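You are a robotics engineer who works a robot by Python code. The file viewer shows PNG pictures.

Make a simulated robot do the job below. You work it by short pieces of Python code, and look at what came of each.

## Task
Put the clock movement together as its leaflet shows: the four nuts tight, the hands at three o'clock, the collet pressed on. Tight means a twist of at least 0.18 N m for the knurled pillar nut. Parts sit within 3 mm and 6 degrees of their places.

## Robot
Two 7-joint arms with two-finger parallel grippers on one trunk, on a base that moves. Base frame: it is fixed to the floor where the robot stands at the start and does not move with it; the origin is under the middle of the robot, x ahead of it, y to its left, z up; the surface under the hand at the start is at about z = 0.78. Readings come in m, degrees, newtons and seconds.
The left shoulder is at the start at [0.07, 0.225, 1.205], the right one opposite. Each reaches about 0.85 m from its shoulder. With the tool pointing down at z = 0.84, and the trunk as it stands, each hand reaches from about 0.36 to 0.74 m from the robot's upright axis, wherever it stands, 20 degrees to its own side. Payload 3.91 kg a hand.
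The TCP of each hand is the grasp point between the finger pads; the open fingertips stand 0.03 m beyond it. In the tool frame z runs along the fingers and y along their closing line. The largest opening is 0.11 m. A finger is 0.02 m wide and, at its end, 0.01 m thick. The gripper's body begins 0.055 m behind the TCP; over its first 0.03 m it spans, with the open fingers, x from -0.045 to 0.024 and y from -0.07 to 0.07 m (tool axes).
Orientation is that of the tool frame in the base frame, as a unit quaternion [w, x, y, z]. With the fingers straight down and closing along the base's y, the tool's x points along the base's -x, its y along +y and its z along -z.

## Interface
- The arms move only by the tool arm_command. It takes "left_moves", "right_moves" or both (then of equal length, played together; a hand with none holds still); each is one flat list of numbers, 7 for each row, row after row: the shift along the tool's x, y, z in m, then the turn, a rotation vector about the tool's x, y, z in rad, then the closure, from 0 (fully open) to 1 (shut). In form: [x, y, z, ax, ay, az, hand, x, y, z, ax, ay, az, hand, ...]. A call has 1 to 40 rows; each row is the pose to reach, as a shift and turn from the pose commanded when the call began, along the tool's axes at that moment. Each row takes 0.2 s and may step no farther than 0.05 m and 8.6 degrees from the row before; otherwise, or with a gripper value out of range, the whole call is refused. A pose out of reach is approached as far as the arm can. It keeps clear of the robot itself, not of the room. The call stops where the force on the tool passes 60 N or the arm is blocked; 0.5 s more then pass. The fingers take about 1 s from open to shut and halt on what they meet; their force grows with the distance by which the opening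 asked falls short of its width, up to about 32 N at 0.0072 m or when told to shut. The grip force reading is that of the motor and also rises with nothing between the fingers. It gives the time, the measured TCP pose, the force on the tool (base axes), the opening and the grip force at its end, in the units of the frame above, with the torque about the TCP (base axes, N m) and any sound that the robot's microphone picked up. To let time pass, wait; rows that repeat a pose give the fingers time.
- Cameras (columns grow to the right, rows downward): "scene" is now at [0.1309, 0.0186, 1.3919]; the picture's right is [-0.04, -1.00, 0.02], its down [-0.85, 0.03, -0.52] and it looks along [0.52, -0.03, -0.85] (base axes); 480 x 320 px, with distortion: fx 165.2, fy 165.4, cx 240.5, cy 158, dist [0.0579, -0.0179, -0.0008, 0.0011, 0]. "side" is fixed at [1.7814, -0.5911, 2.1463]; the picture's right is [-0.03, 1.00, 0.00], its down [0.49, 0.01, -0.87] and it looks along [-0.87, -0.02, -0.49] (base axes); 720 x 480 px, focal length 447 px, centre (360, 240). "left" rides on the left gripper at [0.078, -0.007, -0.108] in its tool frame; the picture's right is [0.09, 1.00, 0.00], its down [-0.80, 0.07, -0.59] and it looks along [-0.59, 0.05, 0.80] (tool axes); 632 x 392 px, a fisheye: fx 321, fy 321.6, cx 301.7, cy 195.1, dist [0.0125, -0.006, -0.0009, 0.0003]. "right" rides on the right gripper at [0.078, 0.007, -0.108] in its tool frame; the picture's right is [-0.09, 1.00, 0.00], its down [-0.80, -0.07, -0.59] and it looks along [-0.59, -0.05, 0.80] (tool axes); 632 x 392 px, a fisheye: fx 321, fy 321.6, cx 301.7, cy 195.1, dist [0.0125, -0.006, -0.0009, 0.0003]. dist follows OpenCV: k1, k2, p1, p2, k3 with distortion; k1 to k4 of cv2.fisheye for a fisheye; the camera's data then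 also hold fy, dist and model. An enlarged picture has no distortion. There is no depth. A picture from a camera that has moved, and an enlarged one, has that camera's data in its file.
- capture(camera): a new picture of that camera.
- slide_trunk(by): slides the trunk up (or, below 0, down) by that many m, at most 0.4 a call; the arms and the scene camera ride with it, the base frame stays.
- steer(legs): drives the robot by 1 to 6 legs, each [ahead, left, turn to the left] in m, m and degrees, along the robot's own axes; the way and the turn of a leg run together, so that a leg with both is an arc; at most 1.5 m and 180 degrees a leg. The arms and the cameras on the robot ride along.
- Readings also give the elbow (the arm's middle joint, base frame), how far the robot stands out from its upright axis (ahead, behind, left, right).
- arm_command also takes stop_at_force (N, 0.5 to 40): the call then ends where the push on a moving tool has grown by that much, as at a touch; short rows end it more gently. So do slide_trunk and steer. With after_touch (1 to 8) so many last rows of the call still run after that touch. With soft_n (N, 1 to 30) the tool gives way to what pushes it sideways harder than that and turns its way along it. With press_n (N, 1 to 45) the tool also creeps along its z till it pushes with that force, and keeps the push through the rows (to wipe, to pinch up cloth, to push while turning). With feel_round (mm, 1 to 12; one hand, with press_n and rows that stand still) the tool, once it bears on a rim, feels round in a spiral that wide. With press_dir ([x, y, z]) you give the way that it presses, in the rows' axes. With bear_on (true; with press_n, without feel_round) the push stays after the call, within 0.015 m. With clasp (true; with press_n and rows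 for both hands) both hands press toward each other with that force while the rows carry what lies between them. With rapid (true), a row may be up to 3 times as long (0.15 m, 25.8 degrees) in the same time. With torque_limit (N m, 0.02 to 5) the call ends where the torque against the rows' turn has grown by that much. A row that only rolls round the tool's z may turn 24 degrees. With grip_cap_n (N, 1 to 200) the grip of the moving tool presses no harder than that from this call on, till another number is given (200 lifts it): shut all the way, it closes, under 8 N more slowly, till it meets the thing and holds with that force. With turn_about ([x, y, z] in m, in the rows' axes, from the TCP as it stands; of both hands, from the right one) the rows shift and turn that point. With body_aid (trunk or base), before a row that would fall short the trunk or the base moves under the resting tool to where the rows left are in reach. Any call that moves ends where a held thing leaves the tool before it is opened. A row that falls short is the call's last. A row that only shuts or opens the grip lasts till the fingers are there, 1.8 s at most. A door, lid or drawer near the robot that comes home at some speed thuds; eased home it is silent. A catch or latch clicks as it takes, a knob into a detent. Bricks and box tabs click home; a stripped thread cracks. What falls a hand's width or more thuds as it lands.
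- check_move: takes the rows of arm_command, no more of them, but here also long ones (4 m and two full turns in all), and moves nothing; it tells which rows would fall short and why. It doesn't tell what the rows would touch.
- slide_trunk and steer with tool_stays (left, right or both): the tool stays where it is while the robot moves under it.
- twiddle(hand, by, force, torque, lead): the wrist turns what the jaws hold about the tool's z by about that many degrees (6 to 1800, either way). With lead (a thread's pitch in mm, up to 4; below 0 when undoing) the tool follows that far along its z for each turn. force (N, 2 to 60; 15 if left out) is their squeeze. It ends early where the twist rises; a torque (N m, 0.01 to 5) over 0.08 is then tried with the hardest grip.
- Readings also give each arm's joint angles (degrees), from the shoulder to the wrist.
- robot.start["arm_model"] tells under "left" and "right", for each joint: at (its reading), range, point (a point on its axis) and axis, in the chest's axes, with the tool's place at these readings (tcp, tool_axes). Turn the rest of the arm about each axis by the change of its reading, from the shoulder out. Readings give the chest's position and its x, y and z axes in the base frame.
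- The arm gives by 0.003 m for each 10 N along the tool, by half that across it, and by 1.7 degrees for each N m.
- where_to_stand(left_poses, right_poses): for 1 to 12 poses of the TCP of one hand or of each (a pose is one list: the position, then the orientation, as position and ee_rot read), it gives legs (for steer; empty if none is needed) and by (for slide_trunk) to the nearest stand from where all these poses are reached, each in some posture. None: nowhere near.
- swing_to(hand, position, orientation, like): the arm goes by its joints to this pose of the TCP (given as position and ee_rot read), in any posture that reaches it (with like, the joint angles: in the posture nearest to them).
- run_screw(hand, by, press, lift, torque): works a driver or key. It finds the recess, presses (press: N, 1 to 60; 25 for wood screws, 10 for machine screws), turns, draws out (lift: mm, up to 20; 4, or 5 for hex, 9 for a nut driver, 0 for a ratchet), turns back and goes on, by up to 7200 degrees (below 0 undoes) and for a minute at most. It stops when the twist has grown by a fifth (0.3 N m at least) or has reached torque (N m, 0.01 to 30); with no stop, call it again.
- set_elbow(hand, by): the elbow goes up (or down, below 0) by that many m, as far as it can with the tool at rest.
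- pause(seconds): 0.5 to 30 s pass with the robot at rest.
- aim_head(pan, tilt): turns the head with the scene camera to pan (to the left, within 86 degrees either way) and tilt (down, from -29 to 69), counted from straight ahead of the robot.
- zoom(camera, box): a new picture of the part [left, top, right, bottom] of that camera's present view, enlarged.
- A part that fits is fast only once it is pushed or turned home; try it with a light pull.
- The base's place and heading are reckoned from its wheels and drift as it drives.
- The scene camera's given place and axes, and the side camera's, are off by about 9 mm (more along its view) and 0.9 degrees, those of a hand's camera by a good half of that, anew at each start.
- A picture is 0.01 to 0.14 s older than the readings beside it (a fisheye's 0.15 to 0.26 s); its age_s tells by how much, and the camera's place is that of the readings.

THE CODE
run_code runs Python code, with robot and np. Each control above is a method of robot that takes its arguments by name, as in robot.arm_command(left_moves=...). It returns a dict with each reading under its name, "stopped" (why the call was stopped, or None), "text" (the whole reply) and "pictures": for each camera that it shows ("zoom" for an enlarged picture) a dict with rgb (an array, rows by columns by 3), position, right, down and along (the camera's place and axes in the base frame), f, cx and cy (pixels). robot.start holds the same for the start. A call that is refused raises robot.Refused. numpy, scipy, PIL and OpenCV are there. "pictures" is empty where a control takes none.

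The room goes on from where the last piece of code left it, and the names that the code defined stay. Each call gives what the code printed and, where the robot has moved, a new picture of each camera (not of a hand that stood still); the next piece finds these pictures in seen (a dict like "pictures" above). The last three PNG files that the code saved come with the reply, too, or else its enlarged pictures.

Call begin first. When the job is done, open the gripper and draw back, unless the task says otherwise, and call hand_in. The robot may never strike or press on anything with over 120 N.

Request:
begin()

```text
The code runs in /workdir/runs/start0.
time_s: 0.0
left_position: [0.459, 0.2994, 1.1057]
left_ee_rot: [0.0, 0.001, 1.0, 0.0]
left_wrist_force: [-0.2, -0.1, 0.6]
left_torque: [0.01, 0.0, -0.03]
left_width: 0.1101
left_grasp_force: 0.1
left_joint angles: [146.0, 46.2, -133.2, 105.1, -83.7, 33.9, 136.4]
left_elbow: [0.2052, 0.4287, 1.3786]
right_position: [0.489, -0.1418, 1.0793]
right_ee_rot: [0.0, 0.0, 1.0, 0.0]
right_wrist_force: [-0.7, 0.3, 0.5]
right_torque: [-0.02, -0.03, 0.0]
right_width: 0.11
right_grasp_force: 0.0
right_joint angles: [125.2, 33.6, -112.6, 98.5, -83.3, 28.5, 150.9]
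right_elbow: [0.2869, -0.3739, 1.3481]
trunk travel left (down, up): [-0.7, 0.24]
robot x, y, heading: [-0.0002, 0.0025, -0.1]
stands out: [0.541, 0.265, 0.533, 0.431]
chest position: [0.0052, 0.017, 1.2076]
chest axes: [[1.0, -0.0001, -0.0041], [0.0, 0.9999, -0.0155], [0.0041, 0.0155, 0.9999]]
head pan, tilt: [-2.2, 58.3]
at 0 s; pictures: scene, right, left, side
```

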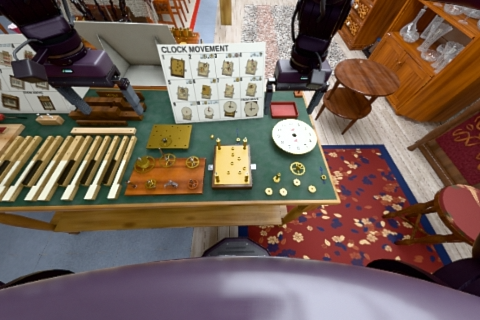

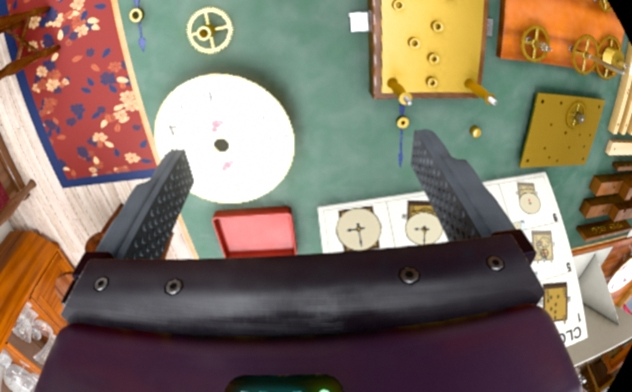

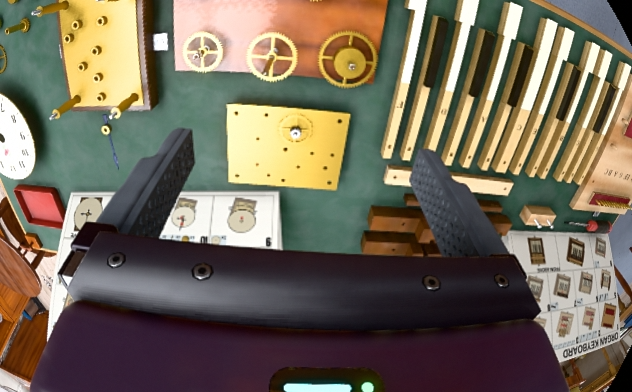

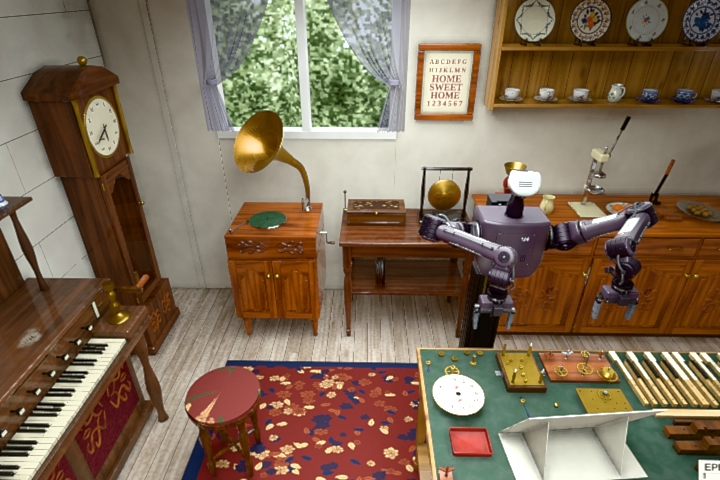

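```python
import time
from PIL import Image
print(robot.start.keys())
r=robot.zoom(camera='scene', box=[150,35,275,125])
print(r['text']); p=r['pictures']['zoom']; print({k:(v if k!='rgb' else v.shape) for k,v in p.items()})
Image.fromarray(p['rgb']).save('a.png')
r=robot.zoom(camera='scene', box=[120,115,230,205]);Image.fromarray(r['pictures']['zoom']['rgb']).save('b.png')
r=robot.zoom(camera='scene', box=[205,115,340,205]);Image.fromarray(r['pictures']['zoom']['rgb']).save('c.png')
```

```text
dict_keys(['stopped', 'text', 'time_s', 'left_position', 'left_ee_rot', 'left_wrist_force', 'left_torque', 'left_width', 'left_grasp_force', 'left_joint angles', 'left_elbow', 'right_position', 'right_ee_rot', 'right_wrist_force', 'right_torque', 'right_width', 'right_grasp_force', 'right_joint angles', 'right_elbow', 'trunk travel left (down, up)', 'robot x, y, heading', 'stands out', 'chest position', 'chest axes', 'head pan, tilt', 'pictures', 'arm_model'])
3.67 times; it has an f, cx and cy of its own
{'position': array([0.1309, 0.0186, 1.3919]), 'right': array([-0.0388, -0.9991,  0.0156]), 'down': array([-0.852 ,  0.025 , -0.5229]), 'along': array([ 0.5221, -0.0336, -0.8522]), 'f': 606.9, 'cx': 340.5, 'cy': 438.8, 'age_s': 0.116, 'rgb': (320, 480, 3)}
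at 0 s; pictures: a.png, b.png, c.png
```

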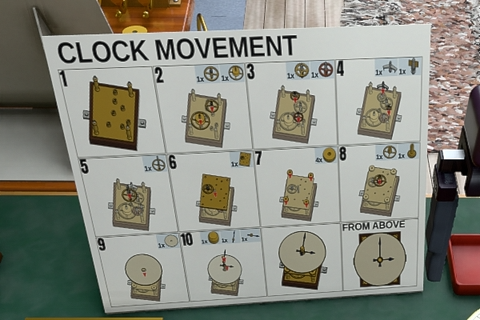

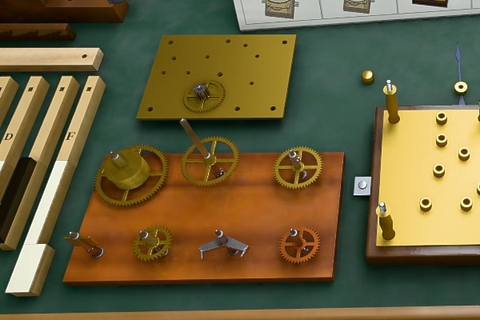

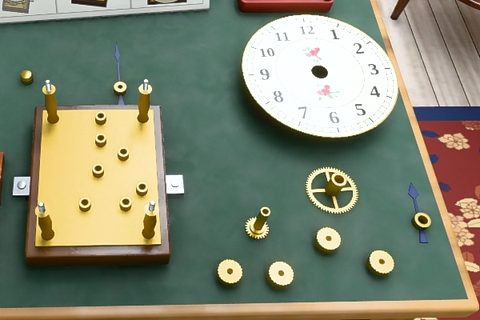

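```python
def zoom(cam, box, name=None, scale=1):
    r=robot.zoom(camera=cam, box=[float(b) for b in box]); p=r['pictures']['zoom']
    if name:
        im=Image.fromarray(p['rgb'])
        if scale!=1: im=im.resize((int(im.width*scale),int(im.height*scale)),Image.LANCZOS)
        im.save(name)
    return p
zoom('scene',[158,48,218,88],'a.png',2.5)
zoom('scene',[208,45,268,85],'b.png',2.5)
zoom('scene',[162,80,228,124],'c.png',2.5)
print(robot.start['arm_model'])
```

```text
{'left': {'at': [145.95, 46.16, -133.19, 105.12, -83.74, 33.88, 136.35], 'range': [[-66.0, 170.0], [-23.0, 147.0], [-147.0, 147.0], [2.0, 144.0], [-84.0, 84.0], [-115.0, 115.0], [-172.0, 172.0]], 'point': [[0.0651, 0.1364, 0.0007], [0.0651, 0.2064, 0.0018], [0.0998, 0.2705, 0.0546], [0.1979, 0.41, 0.1787], [0.4182, 0.229, 0.16], [0.4489, 0.2597, 0.0988], [0.4492, 0.2614, 0.0438]], 'axis': [[0.0001, -0.9999, -0.0155], [-0.8308, -0.0087, 0.5564], [-0.3854, -0.7123, -0.5866], [0.331, 0.4866, -0.8085], [-0.5967, -0.5557, -0.5788], [-0.6905, 0.7231, 0.0177], [-0.0066, -0.0308, 0.9995]], 'slides': [False, False, False, False, False, False, False], 'tcp': [0.4501, 0.2656, -0.0911], 'tool_axes': [[-1.0, -0.0002, -0.0067], [-0.0004, 0.9995, 0.0308], [0.0066, 0.0308, -0.9995]]}, 'right': {'at': [125.24, 33.65, -112.55, 98.47, -83.31, 28.48, 150.87], 'range': [[-66.0, 170.0], [-23.0, 147.0], [-147.0, 147.0], [2.0, 144.0], [-84.0, 84.0], [-115.0, 115.0], [-172.0, 172.0]], 'point': [[0.0651, -0.1736, -0.0041], [0.0651, -0.2436, -0.0052], [0.1261, -0.2941, 0.0375], [0.2813, -0.3966, 0.1371], [0.4483, -0.1651, 0.1256], [0.48, -0.1805, 0.0594], [0.4804, -0.1789, 0.0044]], 'axis': [[0.0001, -0.9999, -0.0155], [0.5803, 0.0126, -0.8143], [0.678, -0.5615, 0.4745], [-0.3629, 0.3057, 0.8803], [0.7647, -0.4421, 0.4688],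 [0.4865, 0.8732, 0.0297], [0.0067, 0.0303, -0.9995]], 'slides': [False, False, False, False, False, False, False], 'tcp': [0.4813, -0.1748, -0.1305], 'tool_axes': [[-1.0, -0.0001, -0.0067], [-0.0003, 0.9995, 0.0303], [0.0067, 0.0303, -0.9995]]}}
at 0 s; pictures: a.png, b.png, c.png
```

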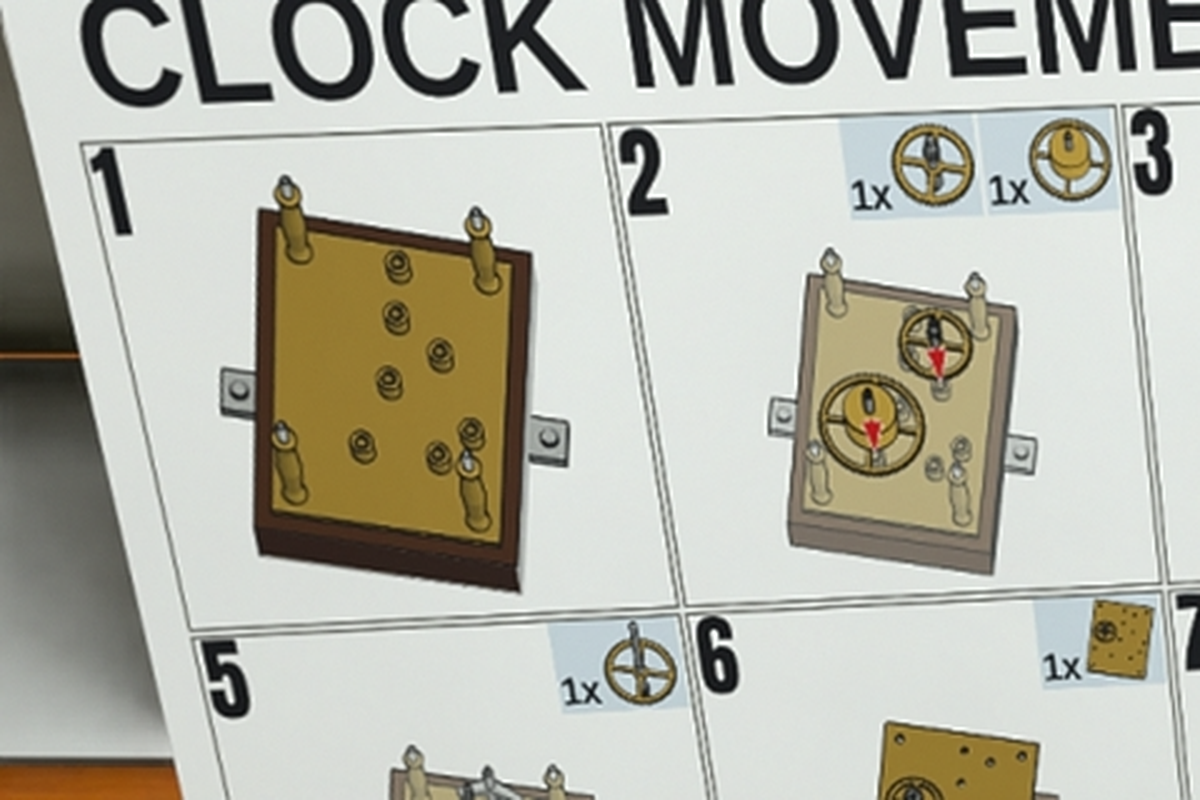

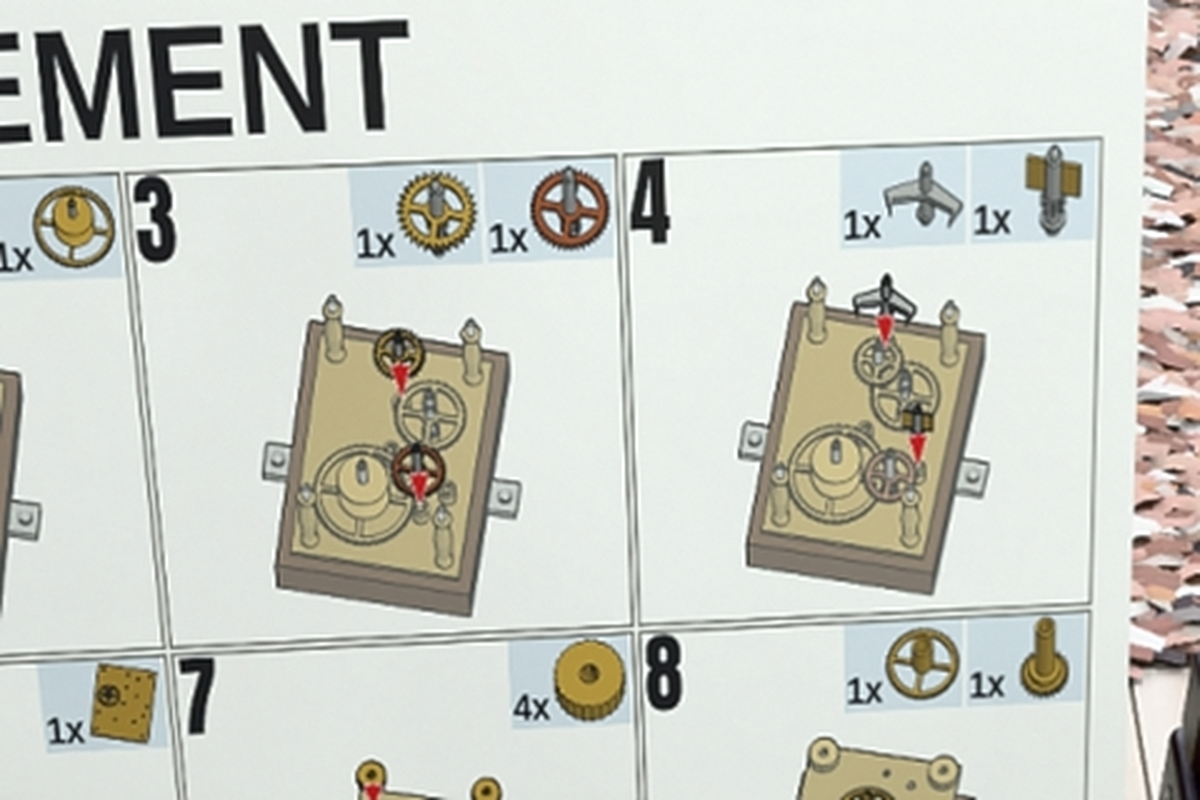

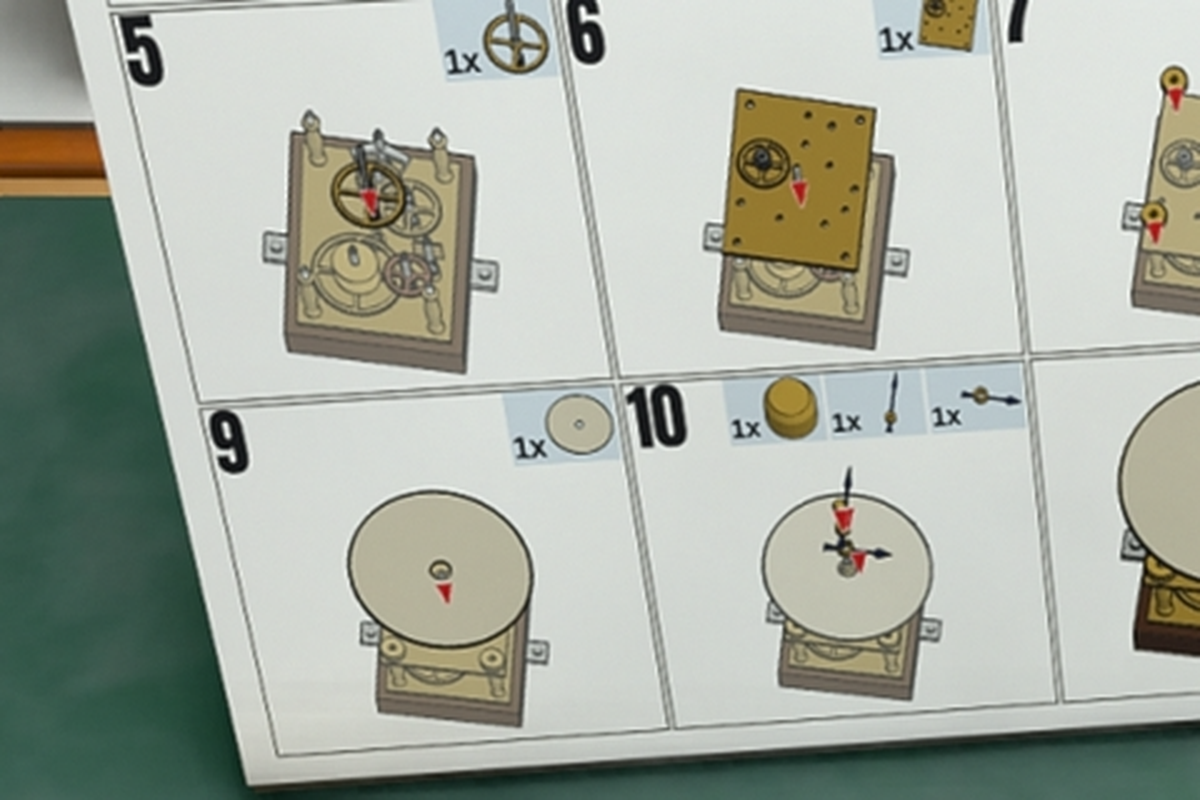

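```python
zoom('scene',[210,78,274,121],'a.png',2.5)
zoom('scene',[125,148,207,202],'b.png',2.5)
zoom('scene',[200,135,280,190],'c.png',2.5)
```

```text
at 0 s; pictures: a.png, b.png, c.png
```

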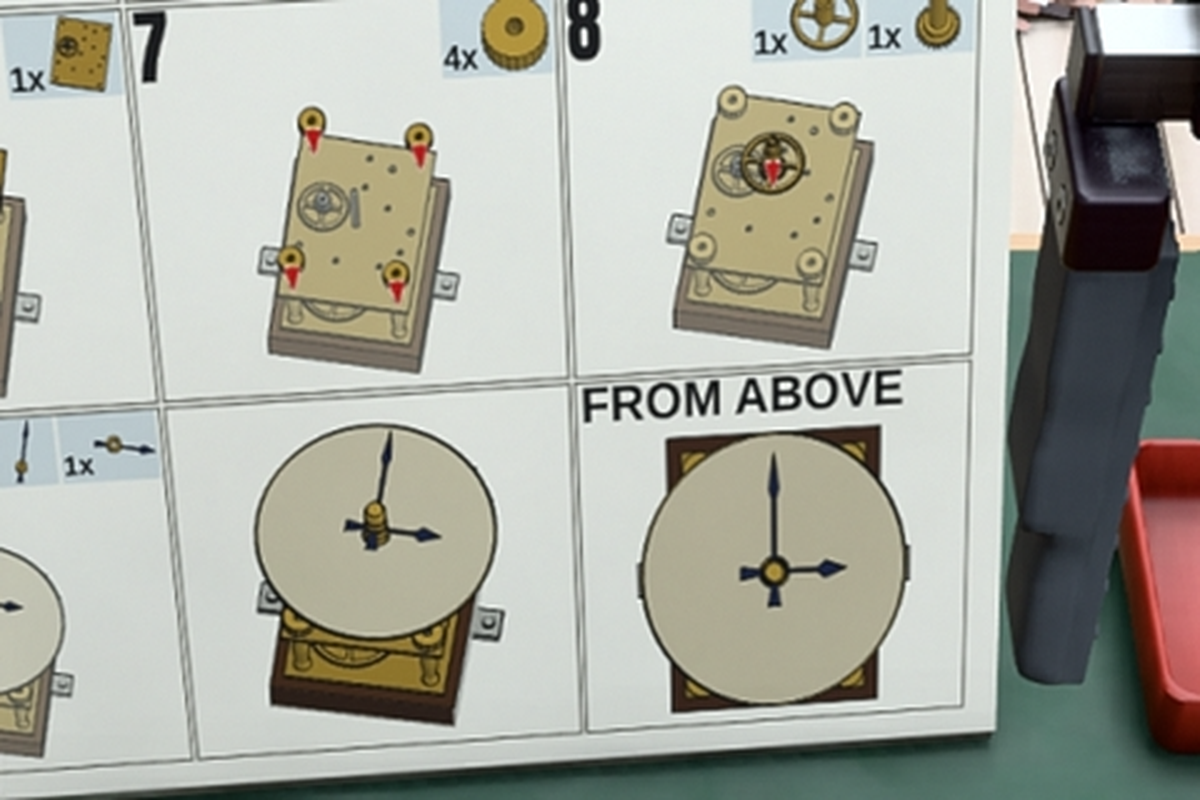

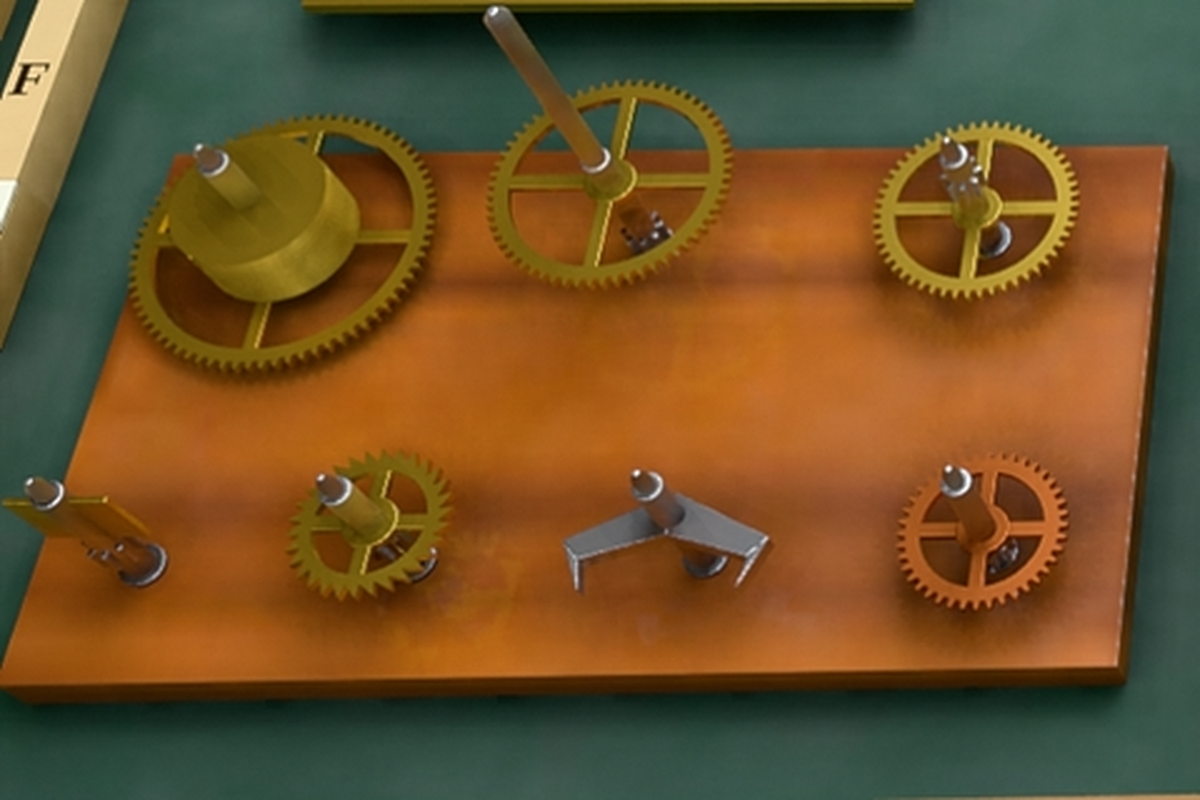

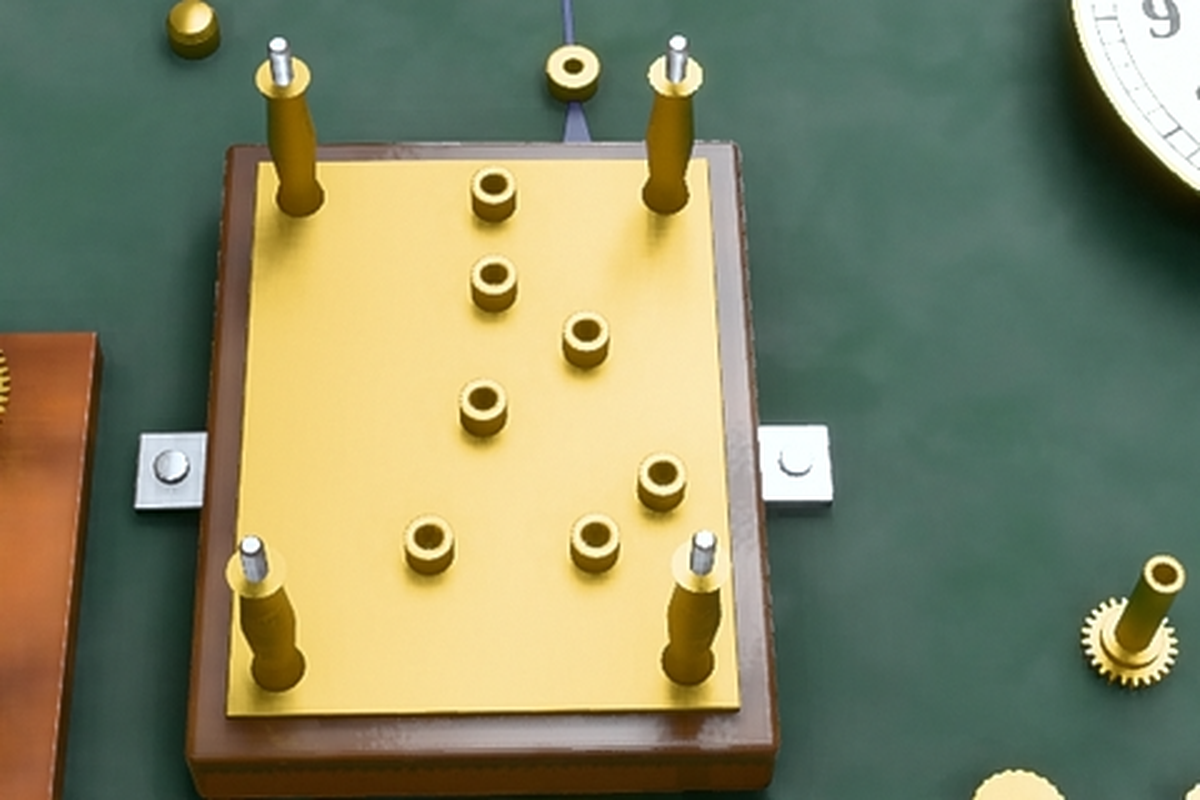

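```python
lib = r'''
import numpy as np, cv2, time, pickle
from PIL import Image, ImageDraw
from scipy.spatial.transform import Rotation as Rot
from scipy.optimize import least_squares
np.set_printoptions(precision=4, suppress=True, linewidth=160)
def q2R(q): return Rot.from_quat([q[1],q[2],q[3],q[0]]).as_matrix()
def R2q(R):
    q=Rot.from_matrix(R).as_quat(); return [float(q[3]),float(q[0]),float(q[1]),float(q[2])]
def Rz(d): return Rot.from_euler('z',d,degrees=True).as_matrix()
def Ry(d): return Rot.from_euler('y',d,degrees=True).as_matrix()
def Rx(d): return Rot.from_euler('x',d,degrees=True).as_matrix()
RD=np.diag([-1.,1,-1])
def down(yaw=0,pitch=0): return Rz(yaw)@Ry(pitch)@RD
def camR(p): return np.array([p['right'],p['down'],p['along']],float).T
def ray_c(p,uv):
    uv=np.atleast_2d(np.array(uv,float))
    K=np.array([[p['f'],0,p['cx']],[0,p.get('fy',p['f']),p['cy']],[0,0,1]],float)
    if p.get('dist') is None: xy=(uv-K[:2,2])/np.diag(K)[:2]
    elif len(p['dist'])==4: xy=cv2.fisheye.undistortPoints(uv[:,None,:],K,np.array(p['dist'],float))[:,0]
    else: xy=cv2.undistortPoints(uv[:,None,:],K,np.array(p['dist'],float))[:,0]
    d=np.c_[xy,np.ones(len(xy))]; return d/np.linalg.norm(d,axis=1)[:,None]
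def proj_c(p,X):
    X=np.atleast_2d(np.array(X,float))
    K=np.array([[p['f'],0,p['cx']],[0,p.get('fy',p['f']),p['cy']],[0,0,1]],float)
    if p.get('dist') is None: return X[:,:2]/X[:,2:]*np.diag(K)[:2]+K[:2,2]
    if len(p['dist'])==4:
        r=np.hypot(X[:,0],X[:,1])+1e-12; th=np.arctan2(r,X[:,2]); k=p['dist']
        td=th*(1+k[0]*th**2+k[1]*th**4+k[2]*th**6+k[3]*th**8)
        return X[:,:2]*(td/r)[:,None]*np.diag(K)[:2]+K[:2,2]
    return cv2.projectPoints(X,np.zeros(3),np.zeros(3),K,np.array(p['dist'],float))[0][:,0]
def ray(p,uv): return ray_c(p,uv)@camR(p).T
def proj(p,X): return proj_c(p,(np.atleast_2d(X)-p['position'])@camR(p))
def onz(p,uv,z):
    d=ray(p,uv); t=(z-p['position'][2])/d[:,2]; return p['position']+d*t[:,None]
def tri(obs):
    A=np.zeros((3,3));b=np.zeros(3); L=[]
    for p,uv in obs:
        d=ray(p,uv)[0]; M=np.eye(3)-np.outer(d,d); A+=M; b+=M@p['position']; L.append((M,p['position']))
    X=np.linalg.solve(A,b); return X, np.array([np.linalg.norm(M@(X-o)) for M,o in L])
def save(a,name,scale=1):
    im=Image.fromarray(a['rgb'] if isinstance(a,dict) else a)
    if scale!=1: im=im.resize((int(im.width*scale),int(im.height*scale)),Image.BICUBIC)
    im.save(name)
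'''
open('lib1.py','w').write(lib); exec(lib)
S0=robot.start['pictures']
for k,p in S0.items(): print(k,{a:(b if a!='rgb' else b.shape) for a,b in p.items()})
p=S0['scene']
for n,uv in dict(stand_nl=(213,187),stand_nr=(252,186),board_nl=(126,194),board_nr=(203,193),plate=(170,137),dial=(294,137),nut1=(269,191),nut2=(283,192),nut3=(297,183),nut4=(312,189),cannon=(277,179),hourw=(297,169),hourh=(324,177),minh=(239,140),collet=(212,137),leaf_l=(176,124),leaf_r=(263,118),tab_n=(240,200)).items(): print(n,onz(p,uv,0.78))
z=zoom('right',[360,0,520,110],'a.png',1.5); print({a:(b if a!='rgb' else b.shape) for a,b in z.items()})
z=zoom('left',[170,0,390,200],'b.png',1.5); print({a:(b if a!='rgb' else b.shape) for a,b in z.items()})
```

```text
scene {'position': array([0.1309, 0.0186, 1.3919]), 'right': array([-0.0388, -0.9991,  0.0156]), 'down': array([-0.852 ,  0.025 , -0.5229]), 'along': array([ 0.5221, -0.0336, -0.8522]), 'f': 165.2, 'cx': 240.5, 'cy': 158.0, 'fy': 165.4, 'dist': array([ 0.0579, -0.0179, -0.0008,  0.0011,  0.    ]), 'model': 'radial', 'age_s': 0.116, 'rgb': (320, 480, 3)}
right {'position': array([ 0.4125, -0.1352,  1.1873]), 'right': array([ 0.0884,  0.9961, -0.0021]), 'down': array([ 0.8015, -0.0698,  0.5939]), 'along': array([ 0.5914, -0.0542, -0.8045]), 'f': 321.0, 'cx': 301.7, 'cy': 195.1, 'fy': 321.6, 'dist': array([ 0.0125, -0.006 , -0.0009,  0.0003]), 'model': 'fisheye', 'age_s': 0.204, 'rgb': (392, 632, 3)}
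left {'position': array([0.3815, 0.2941, 1.2147]), 'right': array([-0.0877,  0.9961, -0.0009]), 'down': array([0.8008, 0.0711, 0.5948]), 'along': array([ 0.5925,  0.0515, -0.8039]), 'f': 321.0, 'cx': 301.7, 'cy': 195.1, 'fy': 321.6, 'dist': array([ 0.0125, -0.006 , -0.0009,  0.0003]), 'model': 'fisheye', 'age_s': 0.229, 'rgb': (392, 632, 3)}
side {'position': array([ 1.7814, -0.5911,  2.1463]), 'right': array([-0.0252,  0.9997,  0.    ]), 'down': array([ 0.487 ,  0.0123, -0.8733]), 'along': array([-0.8731, -0.022 , -0.4871]), 'f': 447.4, 'cx': 360.0, 'cy': 240.0, 'age_s': 0.109, 'rgb': (480, 720, 3)}
stand_nl [[0.3763 0.107  0.78  ]]
stand_nr [[ 0.3754 -0.0457  0.78  ]]
board_nl [[0.3613 0.4264 0.78  ]]
board_nr [[0.3535 0.1437 0.78  ]]
plate [[0.6289 0.3162 0.78  ]]
dial [[ 0.614  -0.2616  0.78  ]]
nut1 [[ 0.353  -0.1099  0.78  ]]
nut2 [[ 0.3475 -0.1632  0.78  ]]
nut3 [[ 0.3829 -0.2252  0.78  ]]
nut4 [[ 0.3566 -0.2774  0.78  ]]
cannon [[ 0.4023 -0.1488  0.78  ]]
hourw [[ 0.4451 -0.239   0.78  ]]
hourh [[ 0.4059 -0.339   0.78  ]]
minh [[ 0.604  -0.0024  0.78  ]]
collet [[0.6249 0.1235 0.78  ]]
leaf_l [[0.709  0.3016 0.78  ]]
leaf_r [[ 0.7407 -0.1292  0.78  ]]
tab_n [[0.3214 0.0036 0.78  ]]
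{'position': array([ 0.4125, -0.1352,  1.1873]), 'right': array([ 0.0884,  0.9961, -0.0021]), 'down': array([ 0.8015, -0.0698,  0.5939]), 'along': array([ 0.5914, -0.0542, -0.8045]), 'f': 826.7, 'cx': -155.3, 'cy': 780.2, 'age_s': 0.204, 'rgb': (632, 632, 3)}
{'position': array([0.3815, 0.2941, 1.2147]), 'right': array([-0.0877,  0.9961, -0.0009]), 'down': array([0.8008, 0.0711, 0.5948]), 'along': array([ 0.5925,  0.0515, -0.8039]), 'f': 768.4, 'cx': 384.0, 'cy': 593.7, 'age_s': 0.229, 'rgb': (632, 632, 3)}
at 0 s; pictures: a.png, b.png
```

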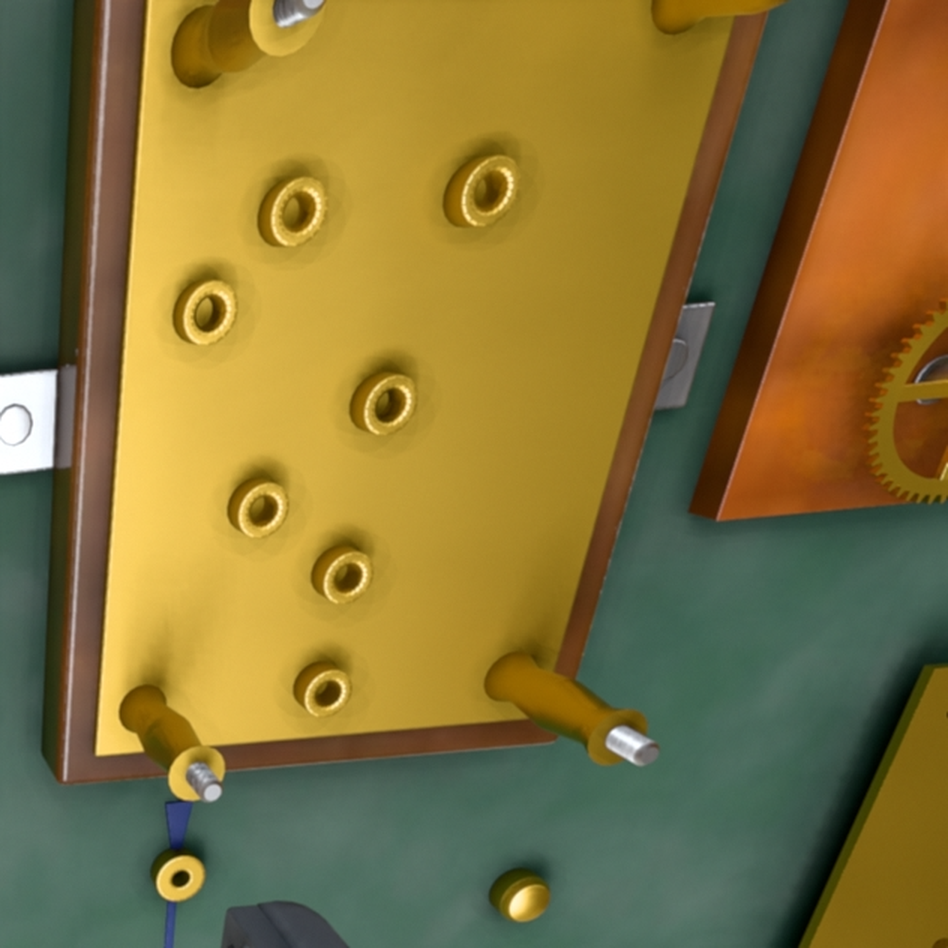

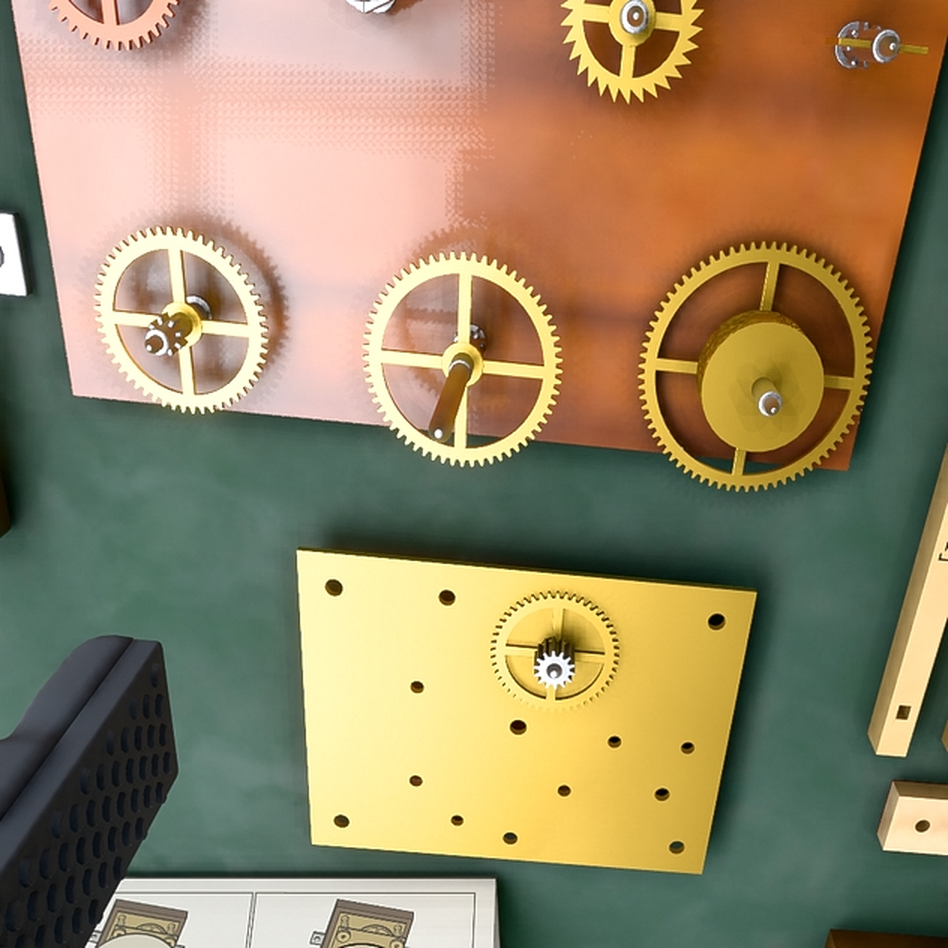

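```python
lib2 = r'''
ST={'r':robot.start,'grip':{'left':0.0,'right':0.0}} if 'ST' not in globals() else ST
def upd(r):
    if 'left_position' in r: ST['r']=r
    return r
def pose(h):
    r=ST['r']; return np.array(r[h+'_position'],float), q2R(np.array(r[h+'_ee_rot'],float))
def w2c(w): return float(np.clip(1-w/0.11,0,1))
def mkrows(h,pos,R,grip,step,astep,hold=0,n=None):
    p0,R0=pose(h)
    pos=p0 if pos is None else np.array(pos,float); R=R0 if R is None else R
    d=R0.T@(pos-p0); rv=Rot.from_matrix(R0.T@R).as_rotvec()
    if n is None: n=max(1,int(np.ceil(max(np.linalg.norm(d)/step,np.degrees(np.linalg.norm(rv))/astep))))
    rows=[]
    for i in range(1,n+1):
        s=i/n; rows+=list(d*s)+list(rv*s)+[grip]
    for i in range(hold): rows+=list(d)+list(rv)+[grip]
    return [float(x) for x in rows]
def brief(h,r=None):
    r=r or ST['r']; p,R=pose(h); e=Rot.from_matrix(R@RD.T).as_euler('ZYX',degrees=True)
    s=f"{h[0]} t={r['time_s']:.0f} p={np.round(p*1000,1)} ypr={np.round(e,2)} F={np.array(r[h+'_wrist_force'])} T={np.array(r[h+'_torque'])} w={r[h+'_width']*1000:.1f} g={r[h+'_grasp_force']}"
    if r.get('stopped'): s+=' STOP:'+str(r['stopped'])
    for k in r:
        if 'sound' in k or 'heard' in k: s+=f' {k}:{r[k]}'
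    return s
def move(h,pos=None,R=None,grip=None,step=0.03,astep=7,hold=0,quiet=False,n=None,**kw):
    if grip is None: grip=ST['grip'][h]
    rows=mkrows(h,pos,R,grip,step,astep,hold,n)
    r=upd(robot.arm_command(**{h+'_moves':rows},**kw)); ST['grip'][h]=grip
    if not quiet or r.get('stopped'): print(brief(h))
    return r
def goto(h,pos=None,R=None,grip=None,it=1,quiet=False,tol=0.00025,**kw):
    p0,R0=pose(h); pos=p0 if pos is None else np.array(pos,float); R=R0 if R is None else R
    r=move(h,pos,R,grip,quiet=True,**kw)
    for i in range(it):
        if r.get('stopped'): break
        p,Rm=pose(h); e=np.linalg.norm(p-pos); ea=np.degrees(Rot.from_matrix(Rm.T@R).magnitude())
        if e>0.008 or ea>3: print('SHORT',e,ea); break
        if e<tol and ea<0.2: break
        r=move(h,pos,R,grip,quiet=True)
    if not quiet: print(brief(h))
    return r
def rel(h,d,**kw): return move(h,pose(h)[0]+np.array(d,float),None,**kw)
def check(h,pos,R):
    rows=mkrows(h,pos,R,ST['grip'][h],0.05,8)
    return robot.check_move(**{h+'_moves':rows})['text']
def grip(h,w=None,c=None,hold=1,**kw):
    c=w2c(w) if c is None else c
    r=upd(robot.arm_command(**{h+'_moves':[0.,0,0,0,0,0,c]*(1+hold)},**kw)); ST['grip'][h]=c; print(brief(h)); return r
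def tag(cam,p):
    p=dict(p); p['cam']=cam
    if cam in('left','right'): p['tp'],p['tR']=pose(cam); p['w']=ST['r'][cam+'_width']
    return p
def cap(cam): return tag(cam,robot.capture(camera=cam)['pictures'][cam])
def zoom(cam, box, name=None, scale=1):
    p=tag(cam,robot.zoom(camera=cam, box=[float(b) for b in box])['pictures']['zoom'])
    if name: save(p,name,scale)
    return p
'''
open('lib2.py','w').write(lib2); exec(lib2)
print(robot.start['left_position'],robot.start['left_ee_rot'])
print(check('left',[0.50,0.29,1.0],down(0)))
r=move('left',[0.50,0.29,1.0],down(0)); print(r['text'])
r=move('left',[0.50,0.29,1.0],down(0)); 
r=move('left',[0.50,0.29,1.0],down(0)); 
for i in range(3):
    r=upd(robot.pause(seconds=0.5)); print(brief('left'))
```

```text
[0.459, 0.2994, 1.1057] [0.0, 0.001, 1.0, 0.0]
every row is in reach
l t=2 p=[496.1 288.9 998.6] ypr=[-0.11  0.    0.  ] F=[ 0.   0.8 -0.2] T=[0.05 0.01 0.02] w=110.1 g=0.0
time_s: 2.0
left_position: [0.4961, 0.2889, 0.9986]
left_ee_rot: [0.0, 0.001, 1.0, 0.0]
left_wrist_force: [0.0, 0.8, -0.2]
left_torque: [0.05, 0.01, 0.02]
left_width: 0.1101
left_grasp_force: 0.0
left_joint angles: [130.1, 43.2, -134.6, 100.8, -70.9, 24.2, 140.4]
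left_elbow: [0.2559, 0.4192, 1.3382]
right_position: [0.4892, -0.1401, 1.0787]
right_ee_rot: [0.0, 0.0, 1.0, -0.001]
right_wrist_force: [0.3, 0.4, 0.0]
right_torque: [-0.01, -0.01, -0.01]
right_width: 0.11
right_grasp_force: 0.0
right_joint angles: [125.2, 33.6, -112.4, 98.7, -83.3, 28.5, 151.1]
right_elbow: [0.2869, -0.3739, 1.3481]
left joints allow a turn about the tool's z of: [310.0, -30.0]
trunk travel left (down, up): [-0.7, 0.24]
robot x, y, heading: [-0.0002, 0.0025, -0.1]
stands out: [0.55, 0.265, 0.522, 0.431]
chest position: [0.0055, 0.0169, 1.2073]
chest axes: [[1.0, -0.0001, -0.0043], [0.0, 0.9999, -0.0154], [0.0043, 0.0154, 0.9999]]
head pan, tilt: [-2.2, 58.3]
l t=3 p=[ 502.5  290.4 1001.4] ypr=[-0.11  0.    0.  ] F=[-0.1 -0.3  0.1] T=[-0.01 -0.02  0.01] w=110.1 g=0.1
l t=3 p=[499.8 289.4 998.4] ypr=[ 0.57  0.23 -0.11] F=[-0.2 -0.2  0.4] T=[ 0.03 -0.03  0.02] w=110.1 g=0.0
l t=4 p=[499.9 289.5 998.4] ypr=[ 0.57  0.23 -0.11] F=[-0.4  0.5  0.6] T=[0.02 0.03 0.  ] w=110.1 g=0.0
l t=4 p=[500.  289.5 998.5] ypr=[ 0.57  0.23 -0.11] F=[-0.5  0.2  0.3] T=[0.   0.   0.03] w=110.1 g=0.1
l t=5 p=[500.  289.4 998.5] ypr=[ 0.57  0.23 -0.11] F=[-0.3  0.5  0.5] T=[ 0.01  0.02 -0.01] w=110.1 g=0.1
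at 5 s; pictures: scene, left, side
```

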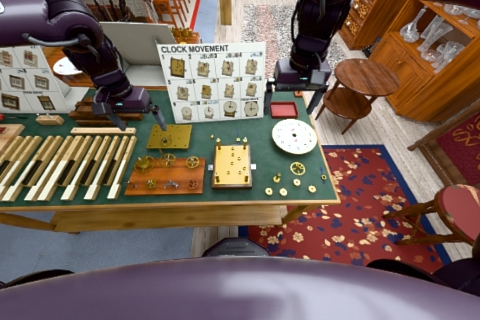

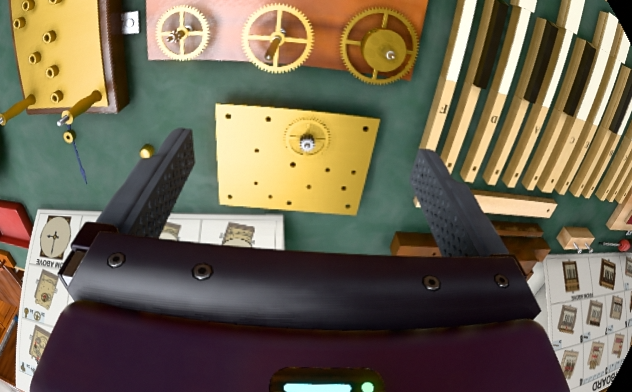

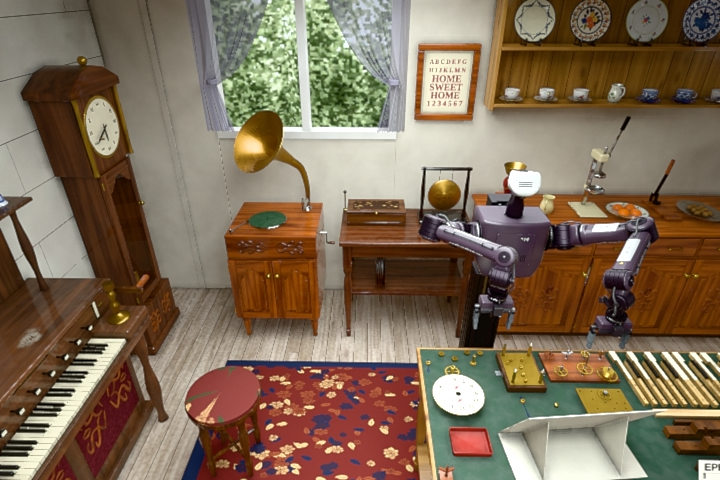

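```python
lib3 = r'''
if 'C' not in ST: ST['C']={h:pose(h) for h in ('left','right')}
def cpose(h): return ST['C'][h][0].copy(), ST['C'][h][1].copy()
def path_rows(h,wps,grip,step,astep,hold=0,n=None):
    p0,R0=cpose(h); rows=[]; pa,Ra=p0,R0
    for pb,Rb in wps:
        pb=pa if pb is None else np.array(pb,float); Rb=Ra if Rb is None else Rb
        rv=Rot.from_matrix(Ra.T@Rb).as_rotvec()
        m=n or max(1,int(np.ceil(max(np.linalg.norm(pb-pa)/step,np.degrees(np.linalg.norm(rv))/astep)-1e-6)))
        for i in range(1,m+1):
            s=i/m; p=pa+(pb-pa)*s; R=Ra@Rot.from_rotvec(rv*s).as_matrix()
            rows.append(list(R0.T@(p-p0))+list(Rot.from_matrix(R0.T@R).as_rotvec())+[grip])
        pa,Ra=pb,Rb
    rows+=[rows[-1]]*hold
    return [float(x) for r in rows for x in r],(pa,Ra)
LOG=[] if 'LOG' not in globals() else LOG
def cpath(h,wps,grip=None,step=0.03,astep=7,hold=0,quiet=False,n=None,**kw):
    if grip is None: grip=ST['grip'][h]
    rows,end=path_rows(h,wps,grip,step,astep,hold,n)
    r=upd(robot.arm_command(**{h+'_moves':rows},**kw)); ST['grip'][h]=grip
    ST['C'][h]=end
    p,R=pose(h); e=p-end[0]; ea=np.degrees(Rot.from_matrix(R@end[1].T).as_rotvec())
    if r.get('stopped') or np.linalg.norm(e)>0.008 or np.linalg.norm(ea)>3:
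        print('!! resync',r.get('stopped'),e,ea); ST['C'][h]=(p,end[1] if np.linalg.norm(ea)<1.5 else R); quiet=False
    LOG.append((h,end,(p,R)))
    if not quiet: print(brief(h),'e',np.round(e*1000,1),np.round(ea,2))
    return r
def cmove(h,pos=None,R=None,**kw): return cpath(h,[(pos,R)],**kw)
def crel(h,d,**kw): return cmove(h,cpose(h)[0]+np.array(d,float),None,**kw)
def check(h,pos,R):
    rows,_=path_rows(h,[(pos,R)],ST['grip'][h],0.05,8)
    return robot.check_move(**{h+'_moves':rows})['text']
def tag(cam,p):
    p=dict(p); p['cam']=cam
    if cam in('left','right'): p['tp'],p['tR']=pose(cam); p['cp'],p['cR']=cpose(cam); p['w']=ST['r'][cam+'_width']
    return p
def gray(p): return cv2.cvtColor(p['rgb'],cv2.COLOR_RGB2GRAY).astype(np.float32)
def dark_blobs(p,thr=0.55,amin=12,amax=3000,k=41):
    g=p['rgb'][...,0].astype(np.float32); bg=cv2.medianBlur(p['rgb'][...,0],k).astype(np.float32)
    m=((g<thr*bg)&(bg>110)).astype(np.uint8); n,lab,st,c=cv2.connectedComponentsWithStats(m); out=[]
    for i in range(1,n):
        if amin<st[i,4]<amax:
            cs,_=cv2.findContours((lab==i).astype(np.uint8),cv2.RETR_EXTERNAL,cv2.CHAIN_APPROX_NONE); cs=cs[0]
            if len(cs)<8: continue
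            el=cv2.fitEllipse(cv2.convexHull(cs)) if len(cv2.convexHull(cs))>=5 else None
            if el is None: continue
            a,b=el[1]
            if min(a,b)/max(a,b)>0.45 and st[i,4]>0.7*np.pi*a*b/4: out.append((el[0][0],el[0][1],max(a,b)))
    return np.array(out)
'''
open('lib3.py','w').write(lib3); exec(lib3)
ST['C']['left']=(np.array([0.5,0.29,1.0]),down(0))
T=[]
t0=time.time()
for d in [(0,0,0),(0.002,0,0),(0.002,0,0),(0.002,0,0),(-0.002,0,0),(-0.002,0,0),(0,0.002,0),(0,0.002,0),(0,-0.002,0),(0,-0.002,0),(0,0,-0.002),(0,0,0.002),(0.0005,0,0),(0.0005,0,0),(0.0005,0,0),(-0.0005,0,0)]:
    crel('left',d); 
    T.append(zoom('left',[200,70,400,230]))
print(time.time()-t0)
save(T[0],'a.png')
print(dark_blobs(T[0]))
```

```text
l t=5 p=[499.9 289.4 998.5] ypr=[ 0.57  0.23 -0.11] F=[-0.3 -0.2  0.7] T=[0.   0.03 0.01] w=110.1 g=0.1 e [-0.1 -0.6 -1.5] [-0.11  0.23  0.57]
l t=6 p=[ 502.6  290.1 1000.2] ypr=[ 0.57  0.23 -0.11] F=[ 0.5 -0.3  0. ] T=[ 0.    0.   -0.03] w=110.1 g=0.1 e [0.6 0.1 0.2] [-0.11  0.23  0.57]
l t=6 p=[503.1 289.7 998.4] ypr=[ 0.57  0.23 -0.11] F=[-0.5 -0.1  0.5] T=[ 0.01  0.   -0.02] w=110.1 g=0.0 e [-0.9 -0.3 -1.6] [-0.11  0.23  0.57]
l t=7 p=[ 505.5  289.3 1000.1] ypr=[ 0.57  0.23 -0.11] F=[-0.5 -0.1  0.7] T=[ 0.02 -0.01  0.01] w=110.1 g=0.0 e [-0.5 -0.7  0.1] [-0.11  0.23  0.57]
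l t=7 p=[ 503.2  289.2 1000.2] ypr=[ 0.57  0.23 -0.11] F=[ 0.  -0.2 -0.8] T=[-0.03 -0.05  0.02] w=110.1 g=0.0 e [-0.8 -0.8  0.2] [-0.11  0.23  0.57]
l t=8 p=[501.7 290.1 998.2] ypr=[ 0.57  0.23 -0.11] F=[ 0.6 -0.5  0.2] T=[-0.05  0.    0.02] w=110.1 g=0.0 e [-0.3  0.1 -1.8] [-0.11  0.23  0.57]
l t=8 p=[500.7 290.7 997.6] ypr=[ 0.57  0.23 -0.11] F=[0.5 0.1 0.7] T=[0.01 0.   0.02] w=110.1 g=0.1 e [-1.3 -1.3 -2.4] [-0.11  0.23  0.57]
l t=9 p=[501.4 294.3 998.8] ypr=[ 0.57  0.23 -0.11] F=[-0.2 -0.3  0.4] T=[0.02 0.01 0.  ] w=110.1 g=0.0 e [-0.6  0.3 -1.2] [-0.11  0.23  0.57]
l t=9 p=[503.2 293.2 999.5] ypr=[ 0.57  0.23 -0.11] F=[ 0.  -0.7  0.3] T=[0.   0.01 0.  ] w=110.1 g=0.1 e [ 1.2  1.2 -0.5] [-0.11  0.23  0.57]
l t=10 p=[502.  289.5 997.6] ypr=[ 0.57  0.23 -0.11] F=[ 1.8  0.  -0.9] T=[ 0.02 -0.02  0.01] w=110.1 g=0.0 e [ 0.  -0.5 -2.4] [-0.11  0.23  0.57]
l t=10 p=[502.6 289.8 997. ] ypr=[ 0.57  0.23 -0.11] F=[ 0.5  0.4 -0.3] T=[-0.01  0.01  0.01] w=110.1 g=0.1 e [ 0.6 -0.2 -1. ] [-0.11  0.23  0.57]
l t=11 p=[501.6 290.4 998.4] ypr=[ 0.57  0.23 -0.11] F=[ 0.8 -0.1  0.3] T=[ 0.01 -0.03  0.02] w=110.1 g=0.1 e [-0.4  0.4 -1.6] [-0.11  0.23  0.57]
l t=11 p=[501.6 290.3 998.4] ypr=[ 0.57  0.23 -0.11] F=[-0.3  0.6 -0.3] T=[0.01 0.   0.02] w=110.1 g=0.1 e [-0.9  0.3 -1.6] [-0.11  0.23  0.57]
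l t=12 p=[503.8 290.2 998.3] ypr=[ 0.57  0.23 -0.11] F=[ 1.  -0.2  0.2] T=[ 0.02 -0.01  0.02] w=110.1 g=0.1 e [ 0.8  0.2 -1.7] [-0.11  0.23  0.57]
l t=12 p=[503.7 290.1 999.2] ypr=[ 0.57  0.23 -0.11] F=[-1.5 -0.3  0.2] T=[-0.01  0.01  0.01] w=110.1 g=0.1 e [ 0.2  0.1 -0.8] [-0.11  0.23  0.57]
l t=13 p=[503.5 289.8 999.3] ypr=[ 0.57  0.23 -0.11] F=[-0.3  0.   0.2] T=[ 0.02  0.01 -0.02] w=110.1 g=0.0 e [ 0.5 -0.2 -0.7] [-0.11  0.23  0.57]
26.26316809654236
[[210.7332  36.8059   9.0401]
 [176.8817  54.6992   5.4166]
 [310.9186  67.1477   8.3982]
 [535.2137  96.4245  13.1986]
 [100.5275 224.5299  18.8239]
 [222.8074 236.3138  17.1024]
 [288.7266 254.8719   7.4155]
 [388.0033 254.9561   8.4615]
 [512.2961 263.8181  17.6606]
 [393.1581 261.1559   7.1417]
 [397.4687 268.4042   7.3453]
 [275.     276.       6.3889]
 [401.0334 276.023    6.5233]
 [403.6    291.2      5.2783]
 [338.0868 316.3346  16.3992]
 [189.7581 330.554   13.4129]
 [296.3418 372.7451  16.8422]
 [397.2896 388.2915  13.0225]
 [474.034  394.9343  12.456 ]
 [187.8238 426.2451  12.6402]
 [342.5845 437.376   12.5999]
 [444.3457 441.8304  13.2572]
 [110.082  466.0141  15.3931]
 [230.4338 466.0789  11.8978]
 [285.1172 484.107   14.4064]
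 [456.9106 494.338   14.143 ]]
at 13 s; pictures: scene, left, side, a.png
```

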